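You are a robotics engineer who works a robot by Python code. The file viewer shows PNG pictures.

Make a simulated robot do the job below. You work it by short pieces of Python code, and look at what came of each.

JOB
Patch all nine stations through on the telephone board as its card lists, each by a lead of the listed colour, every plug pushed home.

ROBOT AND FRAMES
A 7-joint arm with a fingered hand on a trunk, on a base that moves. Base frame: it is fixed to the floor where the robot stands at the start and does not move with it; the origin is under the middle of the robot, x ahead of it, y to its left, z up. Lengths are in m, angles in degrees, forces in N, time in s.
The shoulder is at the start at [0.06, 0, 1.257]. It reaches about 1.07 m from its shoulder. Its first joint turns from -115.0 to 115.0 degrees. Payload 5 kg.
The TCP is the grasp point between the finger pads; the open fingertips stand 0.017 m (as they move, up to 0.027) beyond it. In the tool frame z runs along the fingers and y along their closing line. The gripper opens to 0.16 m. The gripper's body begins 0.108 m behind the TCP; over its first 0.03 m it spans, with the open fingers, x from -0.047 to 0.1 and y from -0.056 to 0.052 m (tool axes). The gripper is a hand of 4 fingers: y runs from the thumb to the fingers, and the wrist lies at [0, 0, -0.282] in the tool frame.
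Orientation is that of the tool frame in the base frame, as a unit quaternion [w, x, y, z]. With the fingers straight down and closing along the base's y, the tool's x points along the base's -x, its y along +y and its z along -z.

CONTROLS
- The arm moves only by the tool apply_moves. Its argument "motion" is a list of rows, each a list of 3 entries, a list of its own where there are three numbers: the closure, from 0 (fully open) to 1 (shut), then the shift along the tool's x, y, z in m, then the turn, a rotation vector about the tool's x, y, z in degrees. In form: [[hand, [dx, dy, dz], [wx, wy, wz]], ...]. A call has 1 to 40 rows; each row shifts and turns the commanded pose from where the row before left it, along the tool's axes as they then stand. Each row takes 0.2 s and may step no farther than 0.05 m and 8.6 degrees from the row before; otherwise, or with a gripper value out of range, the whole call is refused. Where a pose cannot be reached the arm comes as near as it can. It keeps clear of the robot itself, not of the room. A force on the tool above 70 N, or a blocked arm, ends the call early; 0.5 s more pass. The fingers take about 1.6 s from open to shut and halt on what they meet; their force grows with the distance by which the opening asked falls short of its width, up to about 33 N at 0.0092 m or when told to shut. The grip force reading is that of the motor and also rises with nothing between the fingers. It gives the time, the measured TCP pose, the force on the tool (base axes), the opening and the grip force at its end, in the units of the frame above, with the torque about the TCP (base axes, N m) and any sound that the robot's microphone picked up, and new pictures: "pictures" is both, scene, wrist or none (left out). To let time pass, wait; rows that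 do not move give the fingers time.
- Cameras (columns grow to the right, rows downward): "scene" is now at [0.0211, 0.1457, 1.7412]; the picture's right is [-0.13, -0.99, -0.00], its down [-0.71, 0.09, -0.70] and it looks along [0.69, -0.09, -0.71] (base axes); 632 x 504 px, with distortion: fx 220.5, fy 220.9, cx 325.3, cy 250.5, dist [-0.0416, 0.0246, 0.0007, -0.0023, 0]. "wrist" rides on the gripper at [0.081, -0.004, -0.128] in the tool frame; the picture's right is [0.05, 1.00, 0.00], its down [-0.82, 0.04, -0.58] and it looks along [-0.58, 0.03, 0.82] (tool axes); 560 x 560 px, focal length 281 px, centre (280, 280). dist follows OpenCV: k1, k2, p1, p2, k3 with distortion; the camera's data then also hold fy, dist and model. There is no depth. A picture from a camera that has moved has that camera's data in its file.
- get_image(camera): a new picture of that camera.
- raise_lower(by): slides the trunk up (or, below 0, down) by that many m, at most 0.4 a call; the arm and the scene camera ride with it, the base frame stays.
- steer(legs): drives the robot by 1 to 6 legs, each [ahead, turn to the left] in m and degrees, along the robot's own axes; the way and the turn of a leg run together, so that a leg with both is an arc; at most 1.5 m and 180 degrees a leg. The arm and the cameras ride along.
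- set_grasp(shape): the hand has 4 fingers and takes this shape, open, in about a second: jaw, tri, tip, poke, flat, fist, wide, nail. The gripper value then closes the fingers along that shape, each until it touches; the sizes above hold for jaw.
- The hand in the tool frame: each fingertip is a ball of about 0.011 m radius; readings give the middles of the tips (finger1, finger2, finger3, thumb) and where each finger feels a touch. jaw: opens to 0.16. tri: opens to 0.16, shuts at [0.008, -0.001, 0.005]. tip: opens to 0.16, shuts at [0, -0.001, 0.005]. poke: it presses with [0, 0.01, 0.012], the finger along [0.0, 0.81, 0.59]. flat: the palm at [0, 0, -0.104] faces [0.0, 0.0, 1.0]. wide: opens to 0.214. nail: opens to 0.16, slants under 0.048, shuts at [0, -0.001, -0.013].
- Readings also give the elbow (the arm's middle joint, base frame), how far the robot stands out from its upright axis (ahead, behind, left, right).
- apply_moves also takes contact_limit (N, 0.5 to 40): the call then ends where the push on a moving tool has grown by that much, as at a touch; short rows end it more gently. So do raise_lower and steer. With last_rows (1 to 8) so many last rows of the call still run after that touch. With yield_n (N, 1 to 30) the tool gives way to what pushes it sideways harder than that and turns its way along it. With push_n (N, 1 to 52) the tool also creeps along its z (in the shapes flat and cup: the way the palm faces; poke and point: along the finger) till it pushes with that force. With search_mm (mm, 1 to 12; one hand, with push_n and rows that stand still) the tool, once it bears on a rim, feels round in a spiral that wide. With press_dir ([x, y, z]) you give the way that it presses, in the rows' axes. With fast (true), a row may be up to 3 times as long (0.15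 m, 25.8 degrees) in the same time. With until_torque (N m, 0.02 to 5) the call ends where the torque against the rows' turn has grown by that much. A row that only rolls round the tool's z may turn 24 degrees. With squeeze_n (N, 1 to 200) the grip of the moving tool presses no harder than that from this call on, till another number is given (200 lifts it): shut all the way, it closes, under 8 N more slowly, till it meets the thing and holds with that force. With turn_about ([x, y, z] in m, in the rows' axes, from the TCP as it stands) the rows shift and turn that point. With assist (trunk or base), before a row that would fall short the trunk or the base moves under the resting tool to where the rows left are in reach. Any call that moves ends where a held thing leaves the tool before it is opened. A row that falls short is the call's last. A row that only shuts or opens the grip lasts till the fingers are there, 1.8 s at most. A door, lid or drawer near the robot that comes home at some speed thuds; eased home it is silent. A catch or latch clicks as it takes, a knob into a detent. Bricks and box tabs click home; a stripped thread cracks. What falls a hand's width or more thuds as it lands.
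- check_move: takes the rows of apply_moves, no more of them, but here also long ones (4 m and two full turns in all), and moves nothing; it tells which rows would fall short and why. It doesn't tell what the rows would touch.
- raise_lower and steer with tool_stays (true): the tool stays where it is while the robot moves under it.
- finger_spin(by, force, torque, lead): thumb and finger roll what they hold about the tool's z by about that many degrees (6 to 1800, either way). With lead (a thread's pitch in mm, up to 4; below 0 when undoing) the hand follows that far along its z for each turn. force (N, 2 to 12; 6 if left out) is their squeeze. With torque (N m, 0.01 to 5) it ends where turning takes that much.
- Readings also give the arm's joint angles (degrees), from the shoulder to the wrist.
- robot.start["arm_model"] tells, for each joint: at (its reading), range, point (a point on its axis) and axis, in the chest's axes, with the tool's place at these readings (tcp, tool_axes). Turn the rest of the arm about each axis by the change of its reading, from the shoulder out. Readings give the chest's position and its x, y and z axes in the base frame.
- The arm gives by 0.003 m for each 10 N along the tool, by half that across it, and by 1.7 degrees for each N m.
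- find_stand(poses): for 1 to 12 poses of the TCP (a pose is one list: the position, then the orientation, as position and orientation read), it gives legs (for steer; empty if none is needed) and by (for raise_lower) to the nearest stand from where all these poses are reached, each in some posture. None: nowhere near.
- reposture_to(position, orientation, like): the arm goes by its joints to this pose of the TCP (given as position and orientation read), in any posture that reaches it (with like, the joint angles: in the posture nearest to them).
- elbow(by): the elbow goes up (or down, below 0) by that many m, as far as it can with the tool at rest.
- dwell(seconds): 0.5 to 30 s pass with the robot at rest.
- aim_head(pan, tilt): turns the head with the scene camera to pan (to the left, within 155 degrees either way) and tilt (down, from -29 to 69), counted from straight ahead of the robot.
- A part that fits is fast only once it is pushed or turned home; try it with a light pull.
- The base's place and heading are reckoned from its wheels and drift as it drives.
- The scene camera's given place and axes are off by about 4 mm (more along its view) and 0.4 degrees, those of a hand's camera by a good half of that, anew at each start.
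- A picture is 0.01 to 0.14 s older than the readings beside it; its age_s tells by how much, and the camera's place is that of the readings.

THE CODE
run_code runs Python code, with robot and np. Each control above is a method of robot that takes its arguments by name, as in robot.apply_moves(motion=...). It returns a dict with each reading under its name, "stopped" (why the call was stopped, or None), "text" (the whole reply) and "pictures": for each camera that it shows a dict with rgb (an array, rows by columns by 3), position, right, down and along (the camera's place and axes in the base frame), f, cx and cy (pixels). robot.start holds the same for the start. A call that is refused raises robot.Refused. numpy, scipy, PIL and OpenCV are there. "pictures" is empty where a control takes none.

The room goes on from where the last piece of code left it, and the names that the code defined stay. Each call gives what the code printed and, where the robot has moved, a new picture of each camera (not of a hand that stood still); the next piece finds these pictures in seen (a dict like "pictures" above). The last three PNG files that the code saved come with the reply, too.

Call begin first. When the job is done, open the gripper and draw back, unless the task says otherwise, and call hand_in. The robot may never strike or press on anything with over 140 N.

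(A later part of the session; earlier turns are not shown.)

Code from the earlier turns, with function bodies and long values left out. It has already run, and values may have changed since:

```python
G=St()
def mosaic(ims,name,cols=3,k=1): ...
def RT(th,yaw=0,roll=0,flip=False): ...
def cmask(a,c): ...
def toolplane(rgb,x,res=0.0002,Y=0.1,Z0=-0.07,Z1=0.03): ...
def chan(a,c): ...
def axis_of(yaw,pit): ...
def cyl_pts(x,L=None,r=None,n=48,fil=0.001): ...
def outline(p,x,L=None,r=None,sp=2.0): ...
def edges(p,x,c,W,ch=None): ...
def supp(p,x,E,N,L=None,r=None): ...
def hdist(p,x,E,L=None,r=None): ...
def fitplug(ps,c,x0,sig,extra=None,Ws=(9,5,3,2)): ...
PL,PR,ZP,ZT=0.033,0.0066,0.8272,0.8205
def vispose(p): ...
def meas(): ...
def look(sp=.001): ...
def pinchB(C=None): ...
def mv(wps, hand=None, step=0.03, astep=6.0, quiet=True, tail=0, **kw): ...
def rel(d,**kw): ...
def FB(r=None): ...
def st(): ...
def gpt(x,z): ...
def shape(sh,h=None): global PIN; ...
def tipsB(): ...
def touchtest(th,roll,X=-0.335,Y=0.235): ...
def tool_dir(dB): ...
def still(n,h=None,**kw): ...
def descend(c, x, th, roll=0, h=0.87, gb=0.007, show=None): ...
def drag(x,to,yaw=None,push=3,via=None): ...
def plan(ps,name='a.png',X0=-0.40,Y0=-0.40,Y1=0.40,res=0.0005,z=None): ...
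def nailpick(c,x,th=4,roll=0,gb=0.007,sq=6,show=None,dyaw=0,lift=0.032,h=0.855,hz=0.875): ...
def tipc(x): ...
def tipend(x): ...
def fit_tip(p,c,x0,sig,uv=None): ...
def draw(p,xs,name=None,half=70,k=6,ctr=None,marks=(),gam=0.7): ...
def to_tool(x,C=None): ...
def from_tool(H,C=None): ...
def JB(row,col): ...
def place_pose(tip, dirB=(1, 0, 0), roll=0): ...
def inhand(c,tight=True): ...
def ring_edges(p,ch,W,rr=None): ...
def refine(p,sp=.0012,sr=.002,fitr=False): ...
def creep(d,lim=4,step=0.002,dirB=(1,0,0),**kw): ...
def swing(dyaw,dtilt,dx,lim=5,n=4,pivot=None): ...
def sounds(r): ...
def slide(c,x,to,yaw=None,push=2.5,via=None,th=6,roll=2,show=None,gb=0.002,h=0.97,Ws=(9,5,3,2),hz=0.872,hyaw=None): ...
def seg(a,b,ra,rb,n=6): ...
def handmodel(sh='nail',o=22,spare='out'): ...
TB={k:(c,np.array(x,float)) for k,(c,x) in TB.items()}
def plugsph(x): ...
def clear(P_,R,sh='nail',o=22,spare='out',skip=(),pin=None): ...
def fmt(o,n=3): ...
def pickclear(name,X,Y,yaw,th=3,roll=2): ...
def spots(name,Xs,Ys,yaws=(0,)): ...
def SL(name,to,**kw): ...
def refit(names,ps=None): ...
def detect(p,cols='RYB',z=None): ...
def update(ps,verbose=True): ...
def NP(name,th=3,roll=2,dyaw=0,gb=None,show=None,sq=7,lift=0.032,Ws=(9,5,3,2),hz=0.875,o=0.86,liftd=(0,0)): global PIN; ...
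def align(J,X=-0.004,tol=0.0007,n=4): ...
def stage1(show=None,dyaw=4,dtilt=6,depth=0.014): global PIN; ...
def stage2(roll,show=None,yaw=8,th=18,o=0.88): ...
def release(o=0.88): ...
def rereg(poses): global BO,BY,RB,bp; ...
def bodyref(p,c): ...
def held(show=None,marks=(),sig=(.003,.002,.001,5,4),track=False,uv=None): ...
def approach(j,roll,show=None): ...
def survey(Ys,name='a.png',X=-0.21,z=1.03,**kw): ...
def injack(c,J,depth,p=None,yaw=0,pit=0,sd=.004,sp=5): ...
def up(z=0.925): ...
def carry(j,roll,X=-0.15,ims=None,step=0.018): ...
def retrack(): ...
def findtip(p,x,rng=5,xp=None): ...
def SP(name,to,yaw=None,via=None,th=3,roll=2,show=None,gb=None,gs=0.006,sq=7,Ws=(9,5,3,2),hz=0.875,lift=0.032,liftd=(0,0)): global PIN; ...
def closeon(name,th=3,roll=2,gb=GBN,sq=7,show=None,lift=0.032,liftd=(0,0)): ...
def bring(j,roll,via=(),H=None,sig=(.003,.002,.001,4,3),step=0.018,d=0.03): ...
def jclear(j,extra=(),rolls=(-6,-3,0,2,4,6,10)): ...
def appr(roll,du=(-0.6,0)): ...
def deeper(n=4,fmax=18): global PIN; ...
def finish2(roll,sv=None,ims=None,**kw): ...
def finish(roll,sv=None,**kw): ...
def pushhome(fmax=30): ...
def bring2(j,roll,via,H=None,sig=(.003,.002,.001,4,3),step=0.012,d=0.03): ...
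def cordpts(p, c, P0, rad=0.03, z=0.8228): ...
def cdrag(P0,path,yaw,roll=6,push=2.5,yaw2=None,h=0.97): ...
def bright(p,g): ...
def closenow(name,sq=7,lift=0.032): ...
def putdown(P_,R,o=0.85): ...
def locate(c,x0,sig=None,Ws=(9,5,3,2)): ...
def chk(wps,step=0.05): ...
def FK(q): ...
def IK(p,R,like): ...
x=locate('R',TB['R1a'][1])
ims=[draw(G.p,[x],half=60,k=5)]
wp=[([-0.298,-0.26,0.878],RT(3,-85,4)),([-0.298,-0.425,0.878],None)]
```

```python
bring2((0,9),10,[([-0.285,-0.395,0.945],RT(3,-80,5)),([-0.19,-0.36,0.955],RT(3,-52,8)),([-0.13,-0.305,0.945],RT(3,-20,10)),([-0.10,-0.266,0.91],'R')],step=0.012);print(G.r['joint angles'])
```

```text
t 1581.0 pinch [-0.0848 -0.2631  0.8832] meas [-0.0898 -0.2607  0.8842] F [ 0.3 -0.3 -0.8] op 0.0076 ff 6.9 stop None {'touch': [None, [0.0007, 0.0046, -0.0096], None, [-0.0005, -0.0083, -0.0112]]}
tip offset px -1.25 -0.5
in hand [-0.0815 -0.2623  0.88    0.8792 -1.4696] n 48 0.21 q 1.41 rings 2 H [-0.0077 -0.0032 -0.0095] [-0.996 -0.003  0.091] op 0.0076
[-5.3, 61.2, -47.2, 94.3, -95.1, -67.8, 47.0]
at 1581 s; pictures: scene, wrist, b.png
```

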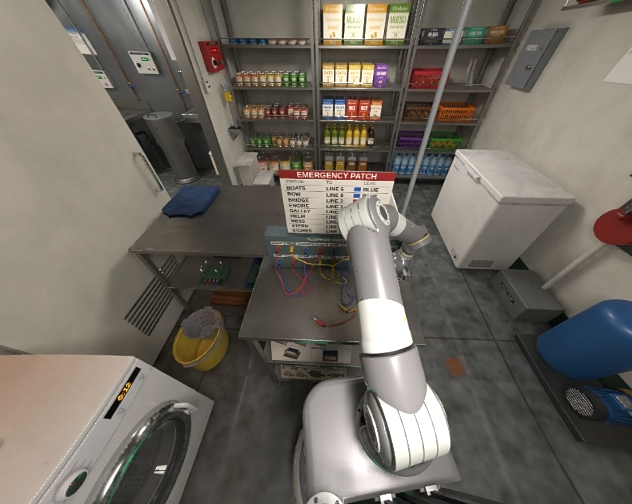

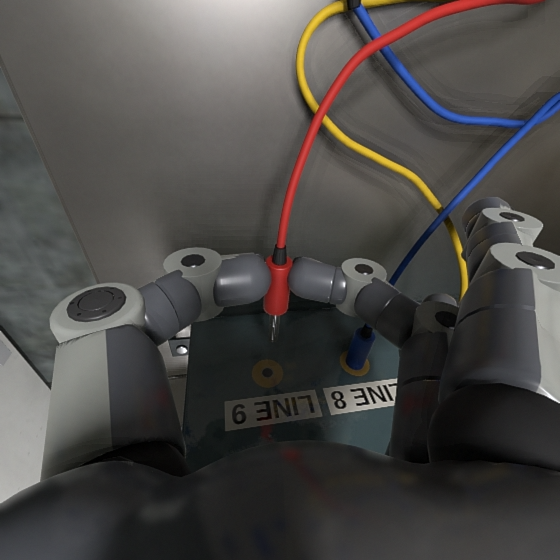

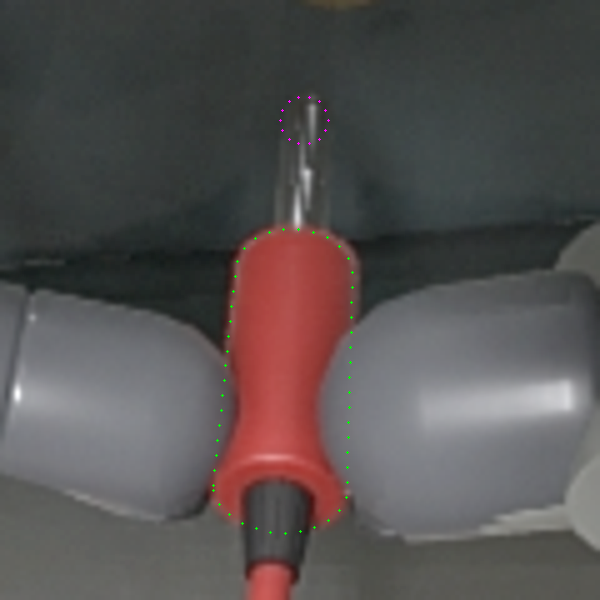

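```python
appr(10,du=(-0.5,-0.3))
```

```text
in hand [-0.0819 -0.2625  0.8806  0.6832 -2.1464] n 46 0.25 q 0.0 rings 2 H [-0.0073 -0.0032 -0.0101] [-0.995 -0.008  0.102] op 0.0076
body shift px [ 0.1 -0.2 -0.1  0. ] n 50
tip [-0.007  -0.2645  0.8784] J [ 0.     -0.2644  0.8794] rings 2 25
[[0.0303, 0.1018, 0.0015], [0.0002, 0.0131, -0.0124], [-0.0302, 0.1007, 0.003], [-0.0001, -0.0187, -0.0137]] [-4.1, 62.7, -46.4, 90.3, -94.1, -66.9, 48.4] [-0.   0.1 -0.1]
at 1583 s; pictures: scene, wrist, b.png
```

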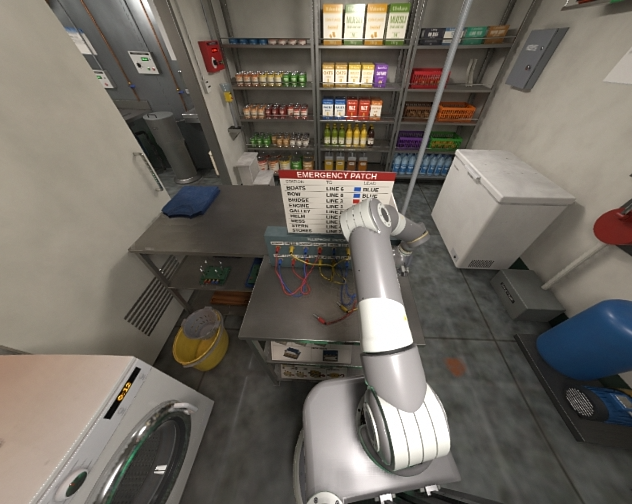

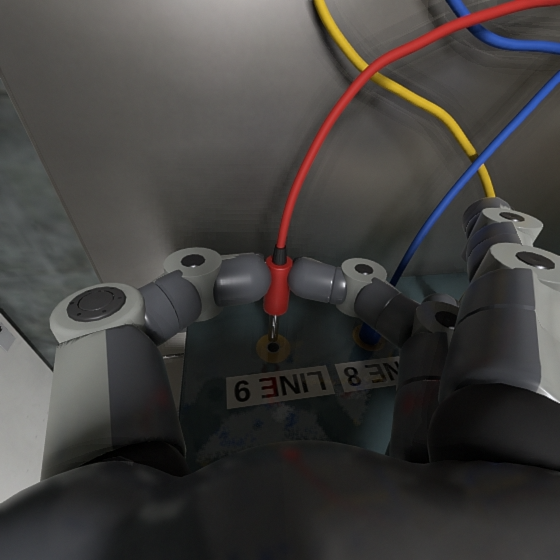

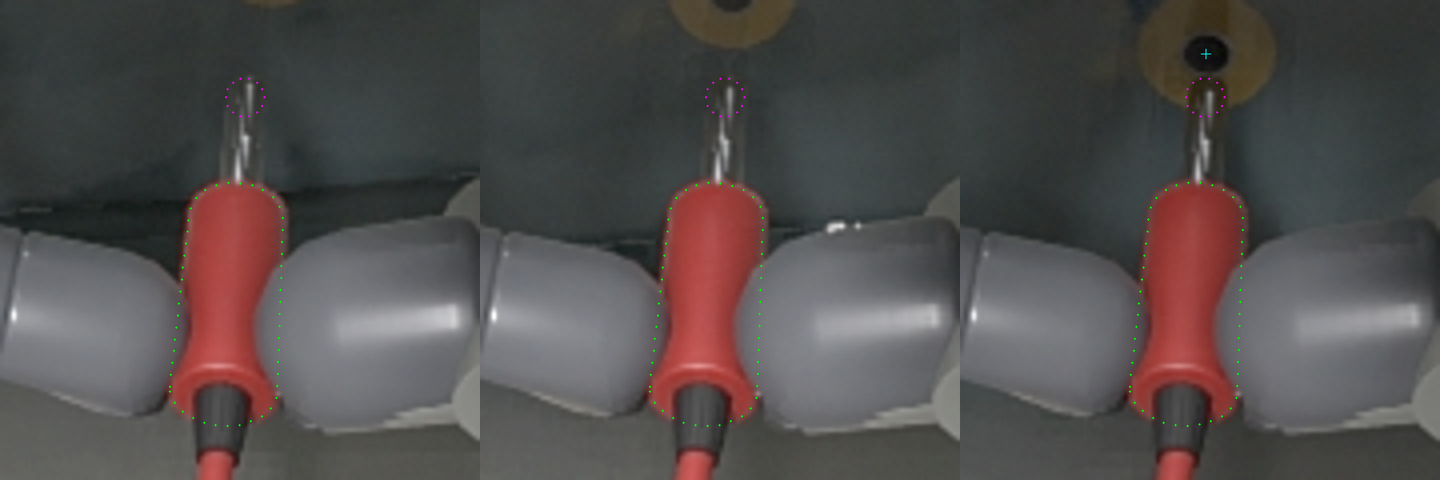

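```python
uv=np.array(G.fit['tip'])+[0,0.7];held(None,sig=(.002,.002,.001,4,3),uv=uv)
finish(10,[0.0,-0.22])
```

```text
in hand [-0.0534 -0.2645  0.8784 -0.1939  0.8922] n 49 0.26 q 0.0 rings 2 H [-0.0069 -0.0033 -0.0104] [-0.996 -0.008  0.089] op 0.0076
aligned [-3.   0.   0.2] [-0.3  0.9] rings 2 1
fed [ 5.7 -0.5  1.2] F [ 0.6  0.  -0.7] [None, [0.0009, 0.005, -0.0103], None, [0.0001, -0.0085, -0.0108]]
t 1589.1 pinch [-0.0435 -0.2618  0.8795] meas [-0.0435 -0.2618  0.8795] F [-4.6 -0.7  1.2] op 0.0059 ff 15.4 stop stopped in row 10: the force on the tool changed by as much as was asked; the commanded pose now lies on the row's line, as far along as the tool got {'touch': [None, [0.0008, 0.0051, -0.0103], None, [-0.0014, -0.0082, -0.0099]]}
t 1589.1 pinch [-0.0435 -0.2618  0.8795] meas [-0.0435 -0.2618  0.8795] F [-4.6 -0.7  1.2] op 0.0059 ff 15.4 stop stopped in row 10: the force on the tool changed by as much as was asked; the commanded pose now lies on the row's line, as far along as the tool got {'touch': [None, [0.0008, 0.0051, -0.0103], None, [-0.0014, -0.0082, -0.0099]]}
in jack: depth 9.9 yaw 0.2 pitch 0.0 n 43 0.3 pinch [-0.0432 -0.2637  0.8789]
in jack: depth 11.0 yaw -0.7 pitch 0.1 n 68 0.22 pinch [-0.0432 -0.2632  0.8814]
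at boot [-1.6 -0.4  0.7] rings 1 F [ 0.   0.1 -0.2] None
t 1594.0 pinch [-0.0606 -0.2648  0.8804] meas [-0.0612 -0.2649  0.8805] F [-0.7 -0.3  0.1] op 0.0009 ff 21.8 stop None {'touch': [None, [0.0006, 0.0018, -0.0116], None, [-0.0041, -0.0058, -0.0115]]}
push -59.8:-4 -58.4:-5 -55.2:-7 -54.8:-12 -53.8:-14 -52.0:-16 -49.7:-18 -46.7:-17 -44.6:-17 -42.4:-19 -41.1:-21*snap -41.0:-24 -40.6:-28 F [-28.2   1.4   2.2] op 0.0017 [None, [0.0004, 0.0032, -0.013], None, [-0.0058, -0.0061, -0.0128]]
HOME (0, 9) ('R1a', 'R')
B2b -> [  -0.218   -0.226 -164.732]
unmatched R [-0.271  0.026 53.893] 46
unmatched Y [-0.231 -0.053 43.467] 44
seen ['B2b']
at 1613 s; pictures: scene, wrist, b.png, a.png
```

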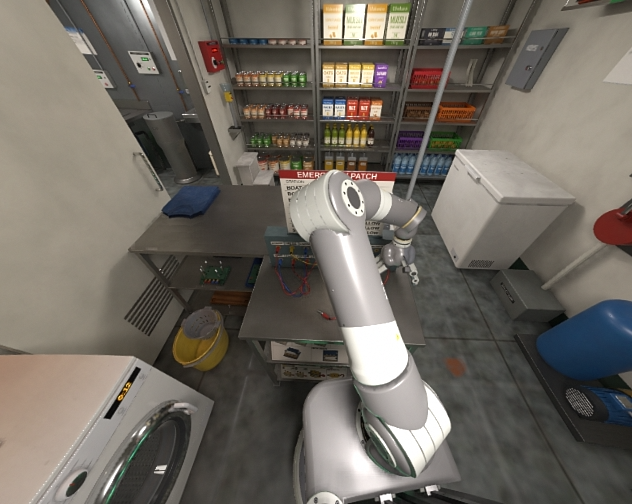

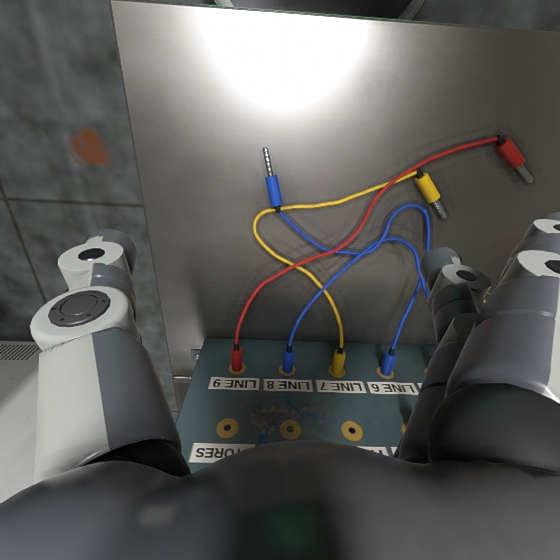

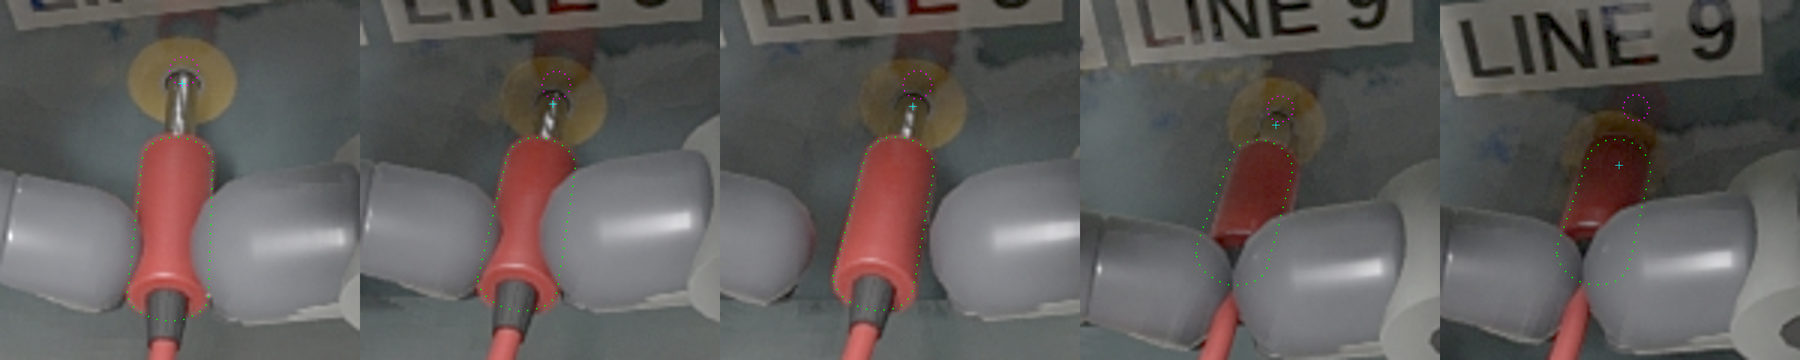

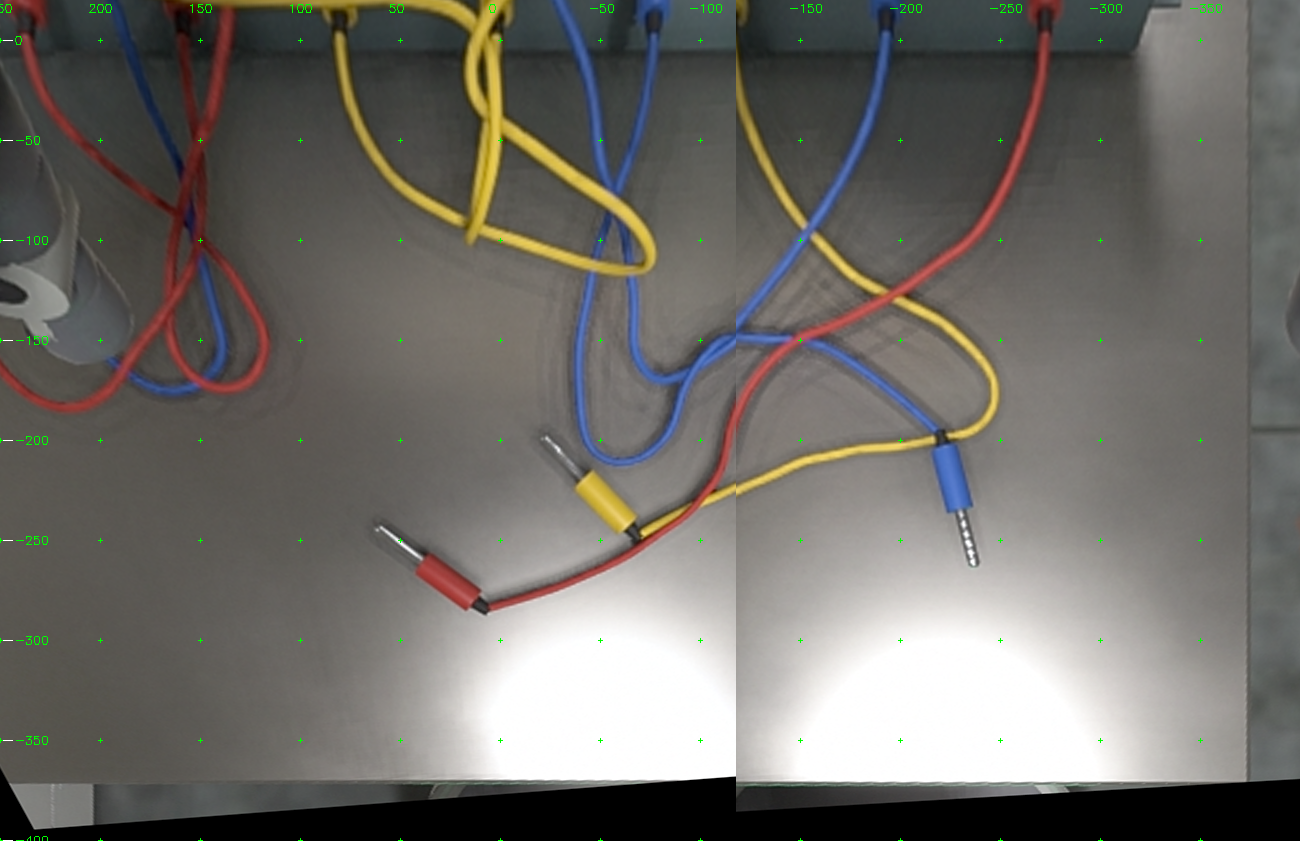

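```python
TB['R1b']=('R',np.array([-0.271,0.026,ZP,54,0]));TB['Y3a']=('Y',np.array([-0.231,-0.053,ZP,43.5,0]))
print(fmt(pickclear('R1b',-0.271,0.026,54)))
mv([([-0.25,-0.06,1.0],RT(0,25,0)),([-0.277,0.018,0.92],RT(3,54,2))],hand=0.7,step=0.03,tail=2);print(G.r['joint angles'])
x=locate('R',TB['R1b'][1]);print(x,G.fit['n']);ims=[draw(G.p,[x],half=60,k=5)]
if G.fit['n']>35:
    TB['R1b']=('R',x);ok=NP('R1b',show=ims,gb=0.0092);print(ok,G.r['joint angles'])
    if ok: look();ims.append(draw(bright(G.p,1.5),[from_tool(G.H)],half=60,k=5,gam=1))
mosaic(ims,'b.png',cols=3,k=0.8)
```

```text
[(17, 'thumb', 'Y3a'), (32, 'thumb', 'Y3a'), (39, 'thumb', 'Y3a')]
[-49.1, 38.1, -45.2, 128.8, -111.7, -41.1, 16.4]
[-0.274   0.0246  0.8272 53.3996 -0.0066] 53
plug [-0.2742  0.0255  0.8272 52.9767  0.0082] 60 0.22 rings 0
t 1621.7 pinch [-0.2786  0.0175  0.8315] meas [-0.2786  0.0175  0.8315] F [-0.1 -0.1  1.5] op 0.0222 ff 0.0 stop stopped in row 10: the force on the tool changed by as much as was asked; the commanded pose now lies on the row's line, as far along as the tool got {'touch': [None, None, None, [0.0007, -0.0244, -0.0024]]}
t 1622.7 pinch [-0.2784  0.0159  0.8336] meas [-0.2784  0.0159  0.8336] F [-0.3  0.1  3.4] op 0.0224 ff 0.1 stop None {'touch': [None, None, None, [0.002, -0.0219, -0.0013]]}
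t 1624.2 pinch [-0.2789  0.0187  0.8312] meas [-0.2789  0.0187  0.8312] F [-0.1  0.5  1.6] op 0.0089 ff 7.1 stop None {'touch': [[0.0257, 0.105, -0.0003], [-0.0005, 0.0061, -0.0098], [-0.0303, 0.1131, 0.0038], [-0.0007, -0.0099, -0.0087]]}
t 1625.5 pinch [-0.2789  0.0187  0.8632] meas [-0.2781  0.0167  0.8629] F [ 0.2 -0.1  1. ] op 0.0082 ff 6.9 stop None {'touch': [None, [-0.0002, 0.0053, -0.0097], None, [0.0005, -0.0078, -0.0117]]}
True [-42.4, 44.4, -36.8, 127.7, -102.5, -34.9, 5.8]
at 1626 s; pictures: scene, wrist, b.png
```

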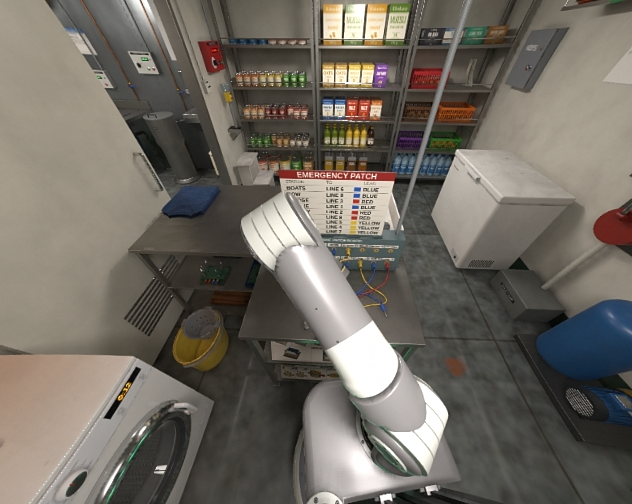

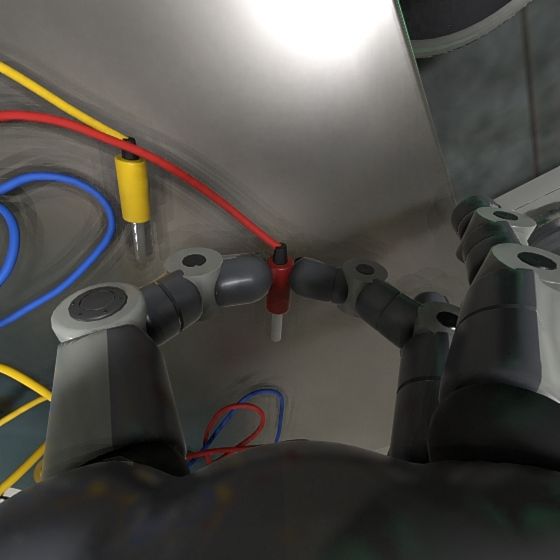

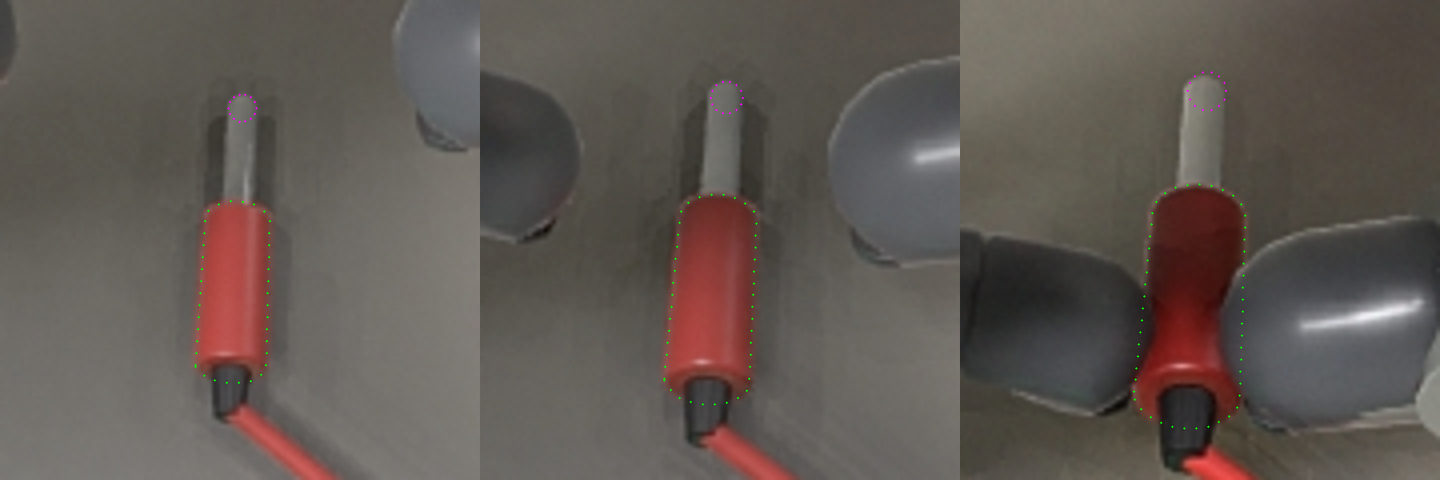

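```python
bring2((1,7),10,[([-0.275,0.005,0.92],None),([-0.255,-0.07,0.985],RT(3,28,6)),([-0.19,-0.125,0.995],'R'),([-0.12,-0.132,0.988],'R')],H=([-0.008,-0.003,-0.009],[-0.997,0.012,0.07]),step=0.014);print(G.r['joint angles'])
```

```text
t 1632.8 pinch [-0.0842 -0.1312  0.968 ] meas [-0.0794 -0.1294  0.9679] F [-0.1 -0.2 -0.2] op 0.0076 ff 6.7 stop None {'touch': [None, [0.0008, 0.0047, -0.0095], None, [0.0, -0.0076, -0.0104]]}
tip offset px -0.5 -0.75
in hand [-0.072  -0.1292  0.9643  0.7485 -0.857 ] n 49 0.25 q 1.46 rings 4 H [-0.0074 -0.0025 -0.0092] [-0.996  0.019  0.084] op 0.0076
[-20.5, 49.7, -48.6, 98.8, -104.0, -66.7, 64.9]
at 1633 s; pictures: scene, wrist, b.png
```

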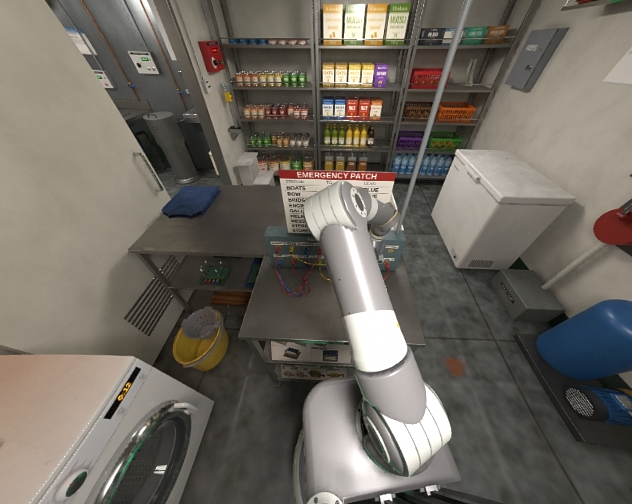

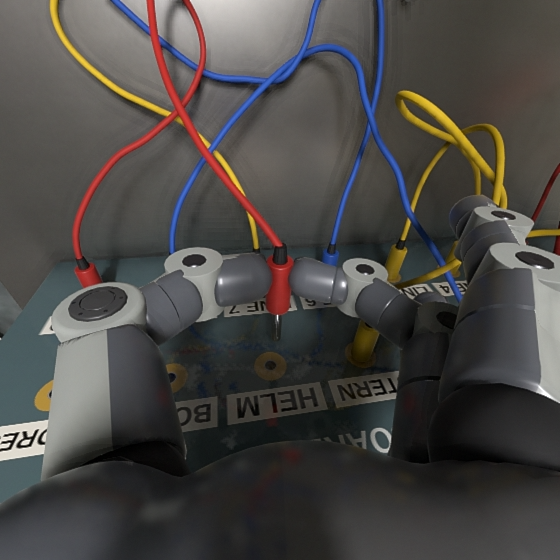

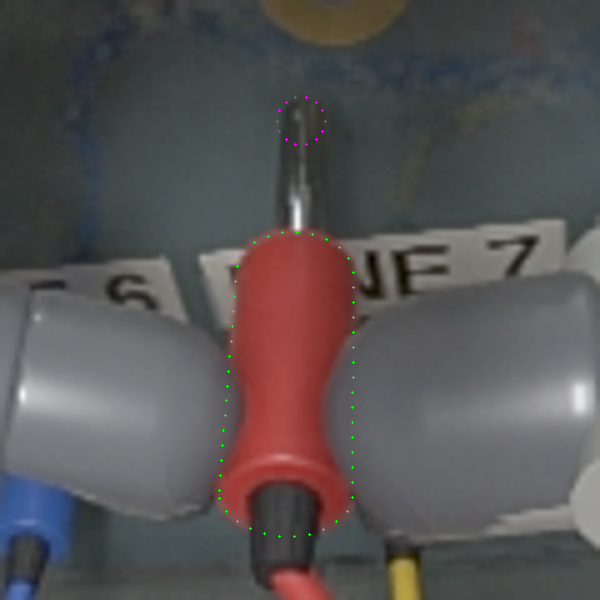

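```python
appr(10,du=(-0.4,0.2))
```

```text
in hand [-0.0719 -0.1292  0.9644  0.4282 -0.7097] n 49 0.24 q 0.0 rings 3 H [-0.0074 -0.0025 -0.0092] [-0.997  0.014  0.08 ] op 0.0076
body shift px [-0.1 -0.2 -0.1  0.1] n 49
tip [-0.0066 -0.1328  0.9644] J [ 0.     -0.1322  0.9646] rings 5 65
[[0.0304, 0.0948, 0.0048], [-0.0003, 0.0135, -0.0122], [-0.0306, 0.0937, 0.0043], [0.0002, -0.0178, -0.0136]] [-18.8, 51.2, -48.0, 95.2, -103.7, -67.8, 66.8] [0.6 0.  0.6]
at 1635 s; pictures: scene, wrist, b.png
```

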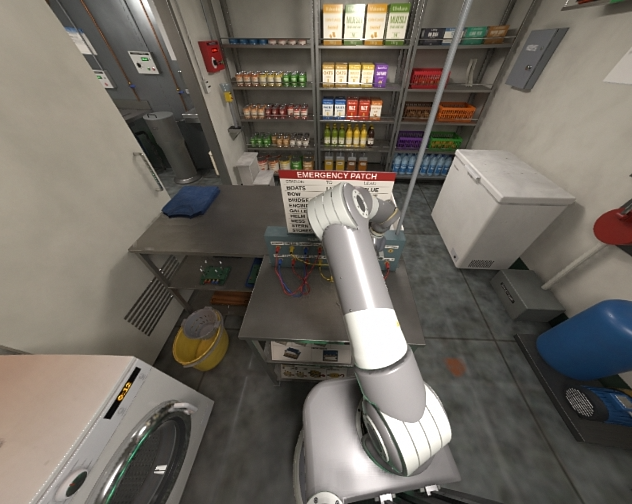

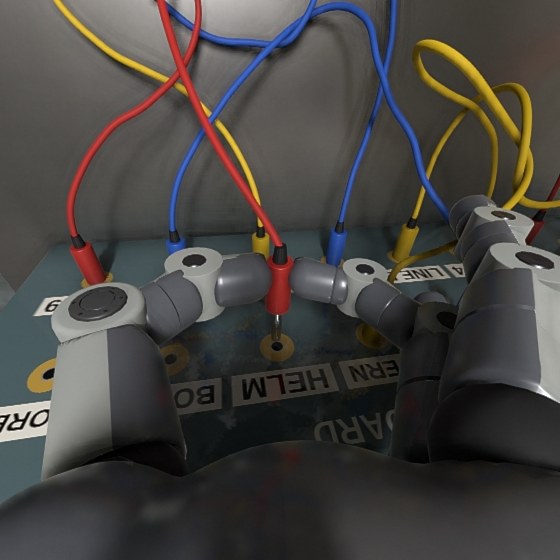

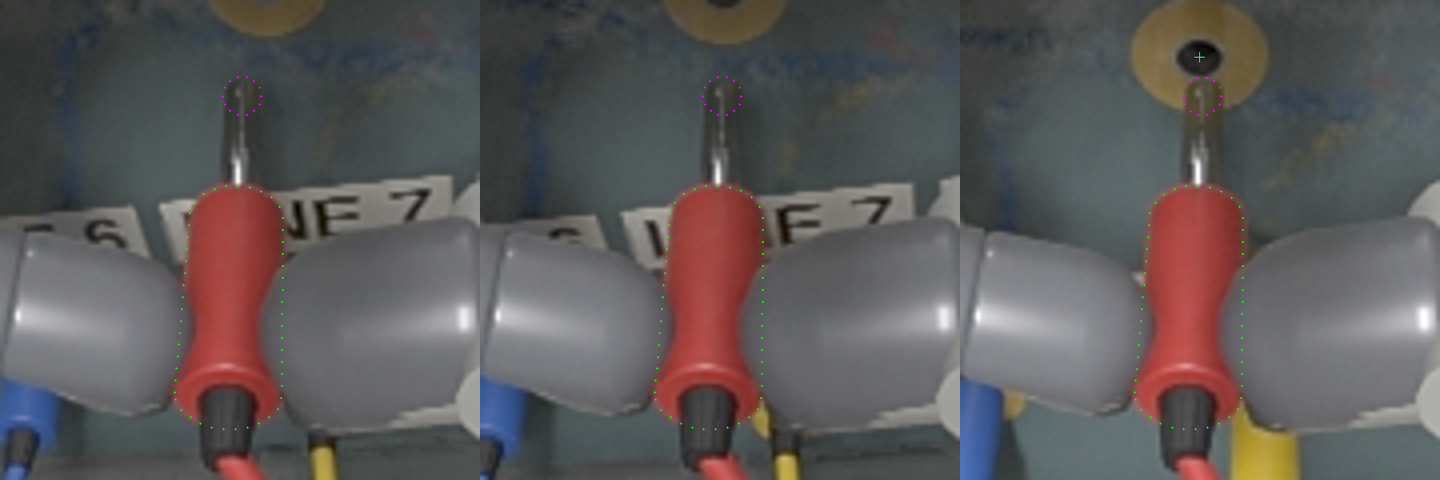

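```python
finish(10,[-0.18])
```

```text
aligned [-4.7 -0.5 -0.4] [-0.1 -0.2] rings 5 1
fed [7.3 0.6 0.4] F [-0.8  0.3  0.3] [None, [0.0, 0.0046, -0.0102], None, [-0.0001, -0.0078, -0.0115]]
t 1639.7 pinch [-0.0374 -0.1313  0.9644] meas [-0.0391 -0.1325  0.9652] F [-6.2 -1.4  1.7] op 0.0061 ff 15.3 stop None {'touch': [None, [0.0015, 0.0048, -0.0102], None, [0.0004, -0.0074, -0.011]]}
in jack: depth 13.8 yaw 0.4 pitch 0.0 n 43 0.35 pinch [-0.0397 -0.1324  0.9647]
in jack: depth 14.4 yaw -0.3 pitch 0.0 n 68 0.12 pinch [-0.0398 -0.1317  0.9684]
at boot [-0.9 -0.5 -0.8] rings 8 F [0.2 0.1 0.1] None
t 1644.7 pinch [-0.0565 -0.1328  0.9641] meas [-0.0568 -0.132   0.9635] F [-0.6  0.2  0.4] op 0.0014 ff 22.3 stop None {'touch': [None, [-0.0003, 0.0005, -0.0131], None, [-0.0032, -0.0063, -0.0136]]}
push -56.3:-5 -52.6:-8 -53.7:-10 -52.6:-16 -51.3:-19 -46.1:-13 -44.1:-13 -40.4:-14*snap -40.0:-16 -39.8:-17 -39.6:-22 F [-22.1   2.1   1.5] op 0.0018 [None, [-0.0002, 0.001, -0.0128], None, [-0.0056, -0.0068, -0.0127]]
HOME (1, 7) ('R1b', 'R')
seen ['B2b', 'Y3a']
at 1659 s; pictures: scene, wrist, b.png, a.png
```

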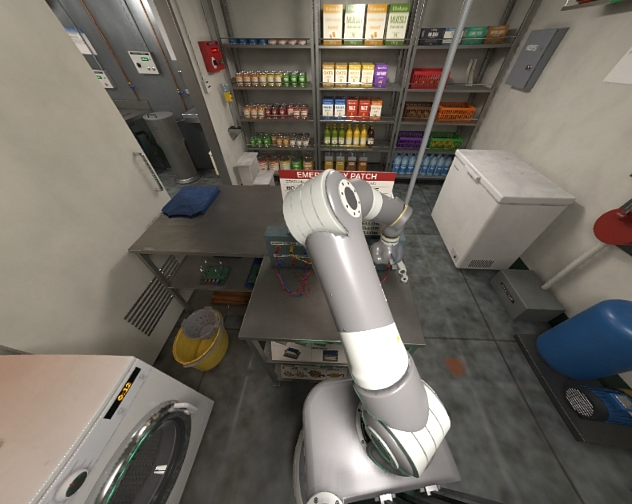

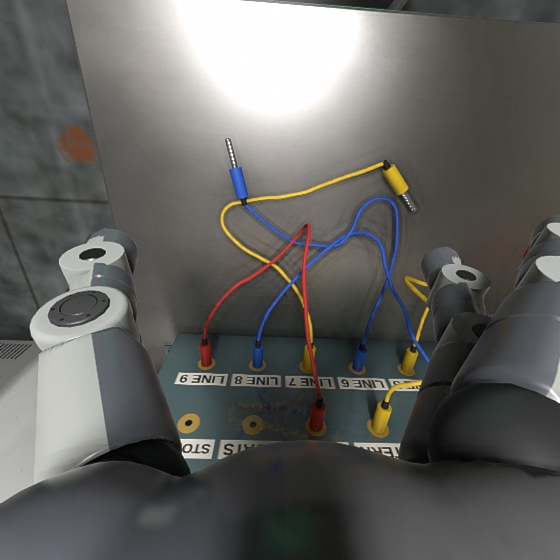

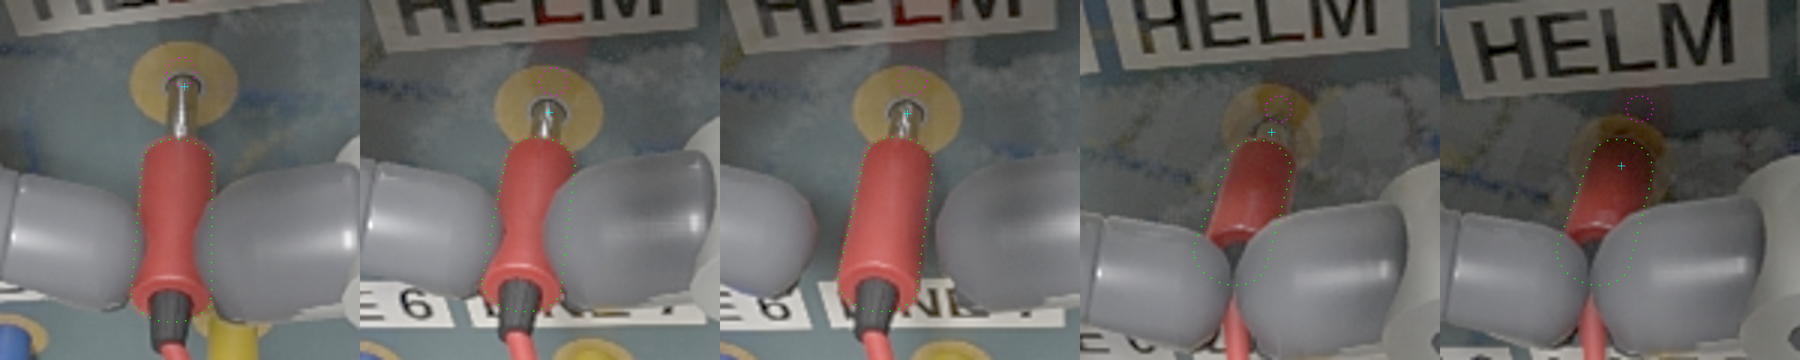

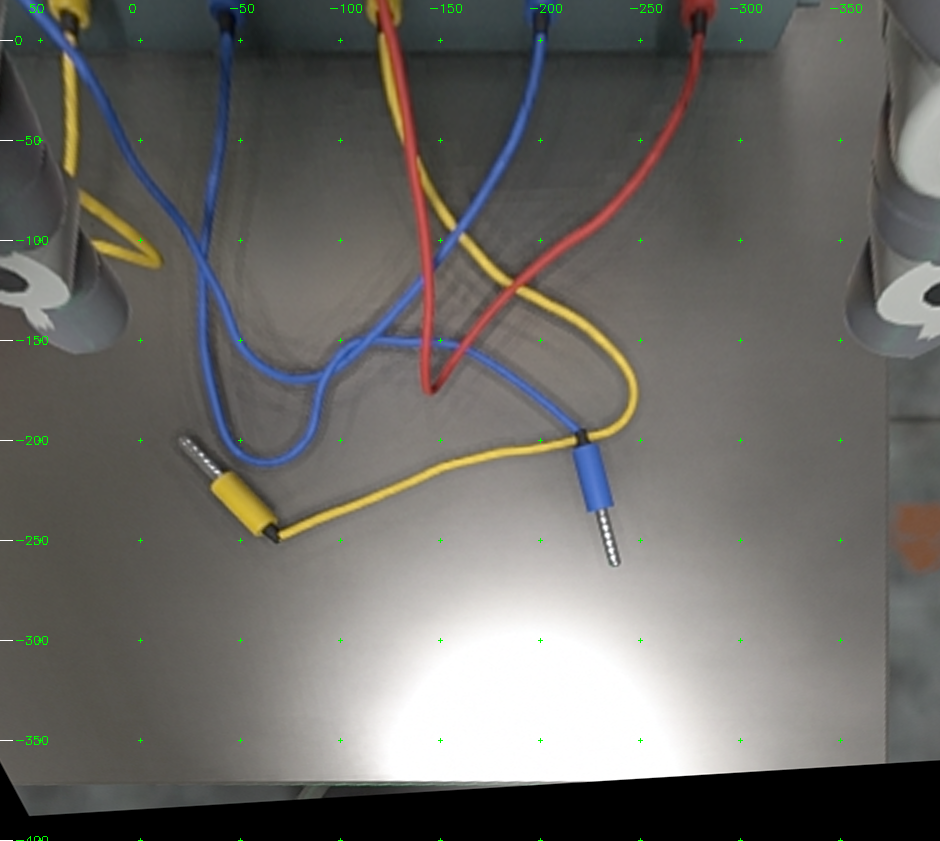

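```python
print(TB);shape('tip')
mv([([-0.22,-0.226,0.94],RT(4,15,3))],hand=0.7,step=0.03,tail=1);look()
ims=[]
xn=SL('B2b',[-0.268,-0.228],yaw=-112,hyaw=15,th=4,roll=3,gb=-0.002,via=[[-0.245,-0.232]],show=ims)
mosaic(ims,'b.png',cols=2);up(0.95);survey([-0.18]);update(G.sv)
```

```text
{'Y3a': ('Y', array([-0.2322, -0.0521,  0.8272, 43.8752,  0.0037])), 'B2b': ('B', array([  -0.2182,   -0.2261,    0.8272, -165.2366,   -0.0123]))}
plug [  -0.2197   -0.2256    0.8272 -165.5649   -0.0261] 60 0.01 rings 2
t 1666.7 pinch [-0.2207 -0.2287  0.8383] meas [-0.2207 -0.2287  0.8383] F [0.1 0.6 3. ] op 0.004 ff 0.0 stop stopped in row 8: the force on the tool changed by as much as was asked; the commanded pose now lies on the row's line, as far along as the tool got {'touch': [None, [-0.0003, 0.0065, 0.012], None, [0.0, -0.0057, 0.0117]]}
t 1672.7 pinch [-0.2706 -0.2341  0.8382] meas [-0.2706 -0.2341  0.8382] F [ 1.2 -0.6  3.1] op 0.007 ff 4.9 stop None {'touch': [None, [0.0004, 0.004, 0.0102], None, [0.0001, -0.0072, 0.0102]]}
t 1673.8 pinch [-0.2708 -0.2336  0.8468] meas [-0.2708 -0.2336  0.8468] F [-0.3  0.9  0.7] op 0.0041 ff 0.1 stop stopped in row 2: the held thing left the tool; the commanded pose is now the measured one {}
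now [  -0.264    -0.231     0.8272 -131.9662   -0.0099] 56 0.24
OFF by [ 0.0071  0.0012 -0.0008]
B2b -> [  -0.259   -0.228 -132.004]
seen ['B2b', 'Y3a']
at 1679 s; pictures: scene, wrist, b.png, a.png
```

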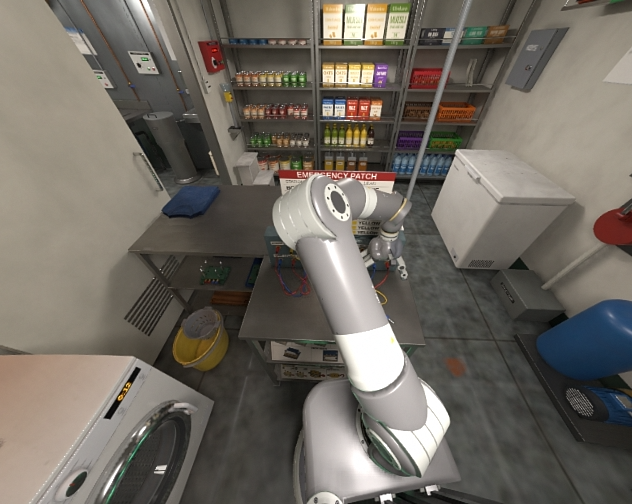

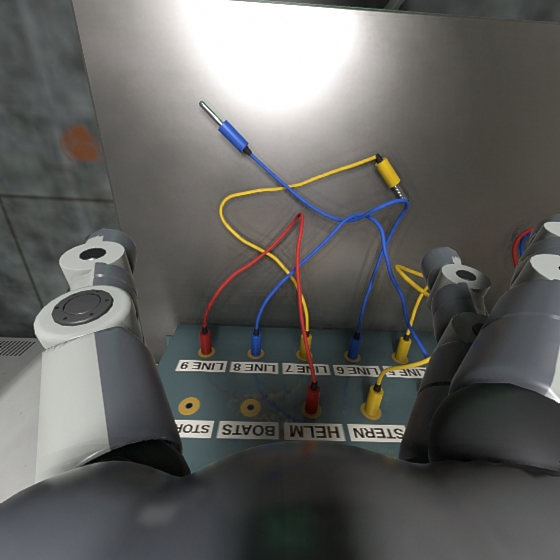

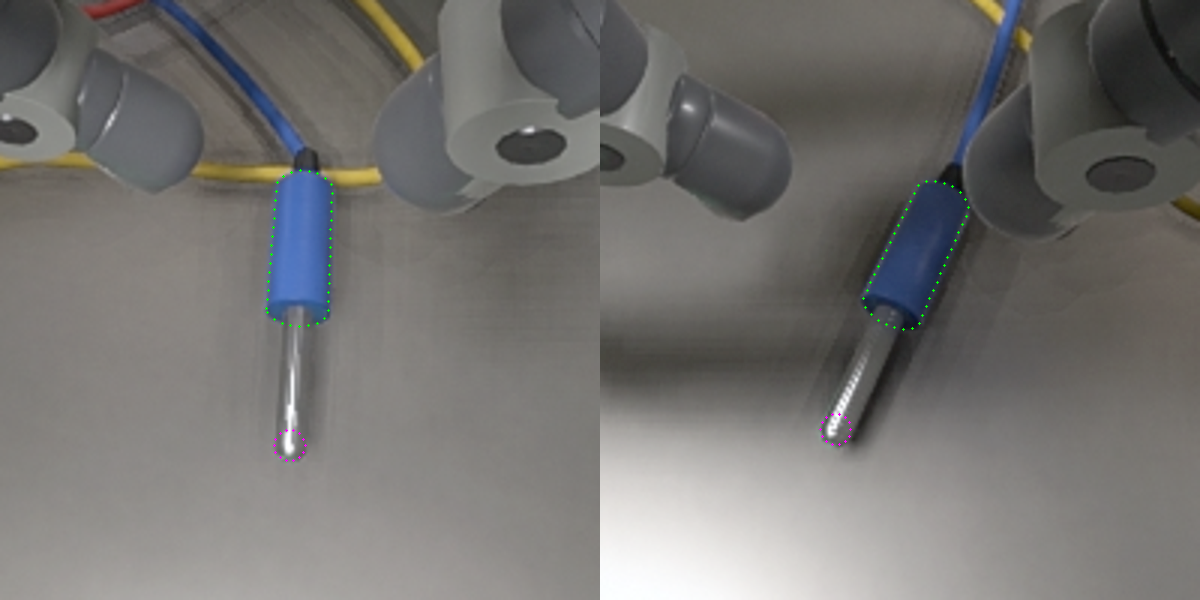

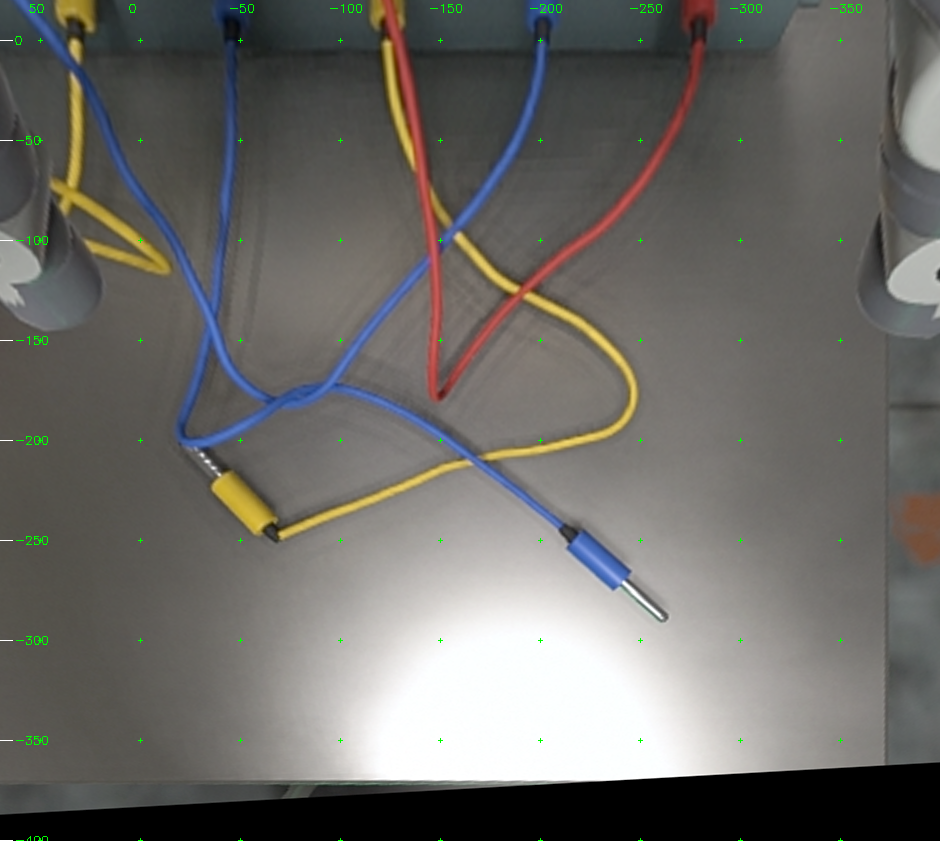

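```python
shape('nail');x=TB['B2b'][1];g=x[:3]-0.0095*axis_of(x[3],0)
wp=[([-0.24,-0.21,0.99],RT(0,-66,0)),(np.r_[g[:2],0.92],RT(3,x[3],2))]
chk(wp+[(np.r_[g[:2],0.83],None)])
mv(wp,hand=0.7,step=0.03,tail=2);print(G.r['joint angles'])
x=locate('B',x);print(x,G.fit['n']);TB['B2b']=('B',x);draw(G.p,[x],'b.png',half=60,k=5)
```

```text
20 every row is in reach
fingertips at the last pose, as now bent (base frame): [[0.518, -0.239, 0.835], [0.473, -0.232, 0.814], [0.47, -0.275, 0.838], [0.359, -0.087, 0.81]]
[-35.4, 57.3, -66.8, 126.7, -93.1, -59.6, 170.6]
[  -0.2565   -0.2353    0.8272 -132.0691   -0.0128] 47
at 1685 s; pictures: scene, wrist, b.png
```

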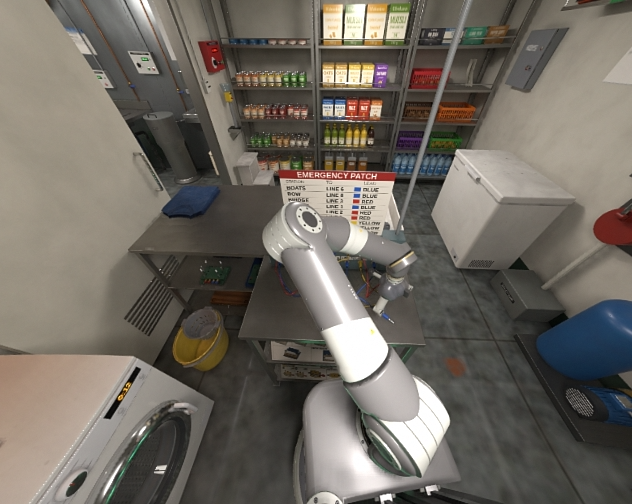

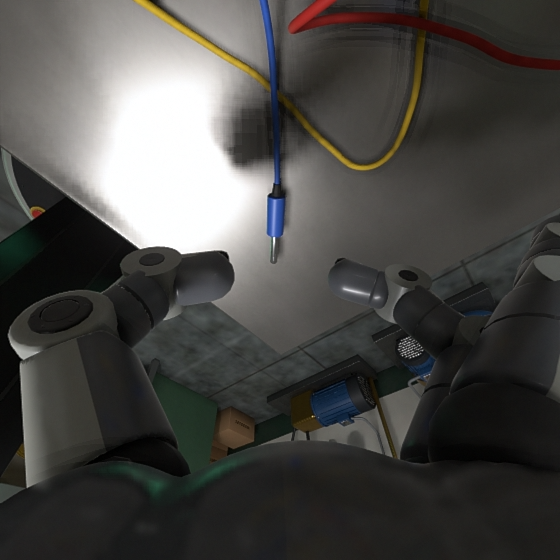

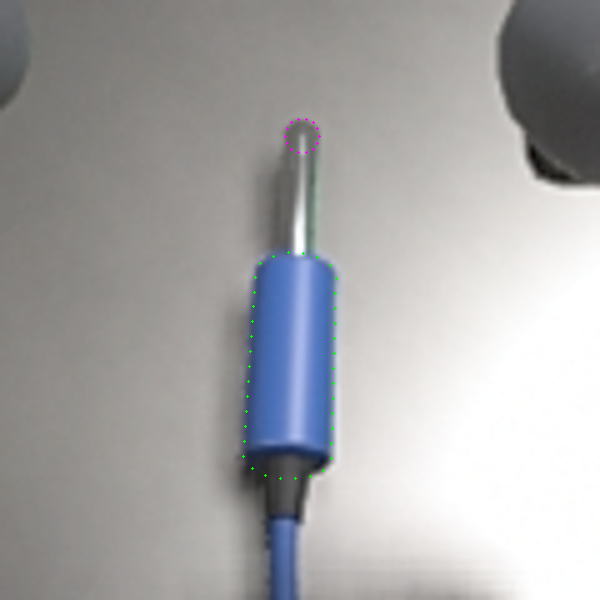

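```python
ims=[];ok=NP('B2b',show=ims,gb=0.0092,dyaw=1);print(ok,G.r['joint angles'])
if ok: look();ims.append(draw(bright(G.p,1.5),[from_tool(G.H)],half=60,k=5,gam=1))
mosaic(ims,'b.png',cols=3,k=0.8)
```

```text
plug [  -0.2596   -0.2368    0.8272 -131.8875   -0.0156] 56 0.1 rings 0
t 1689.8 pinch [-0.2544 -0.2264  0.8317] meas [-0.2544 -0.2264  0.8317] F [-0.5 -0.2  3.3] op 0.0221 ff 0.1 stop stopped in row 8: the force on the tool changed by as much as was asked; the commanded pose now lies on the row's line, as far along as the tool got {'touch': [None, None, None, [0.0008, -0.0241, -0.0015]]}
t 1690.8 pinch [-0.2544 -0.2264  0.8318] meas [-0.2544 -0.2264  0.8318] F [0.  0.2 2.9] op 0.0222 ff 0.0 stop None {'touch': [None, None, None, [0.0013, -0.0234, -0.0018]]}
t 1692.0 pinch [-0.2544 -0.2263  0.8316] meas [-0.2544 -0.2263  0.8316] F [-0.5 -0.7  1.4] op 0.0095 ff 7.2 stop None {'touch': [None, [0.0007, 0.005, -0.01], None, [-0.0004, -0.0108, -0.0078]]}
t 1693.2 pinch [-0.2544 -0.2263  0.8636] meas [-0.2535 -0.2266  0.8626] F [0.3 1.  0. ] op 0.0075 ff 6.7 stop None {'touch': [None, [-0.0002, 0.0046, -0.0094], None, [0.0001, -0.0078, -0.0113]]}
True [-31.0, 61.9, -59.0, 126.1, -85.6, -54.5, 162.5]
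at 1693 s; pictures: scene, wrist, b.png
```

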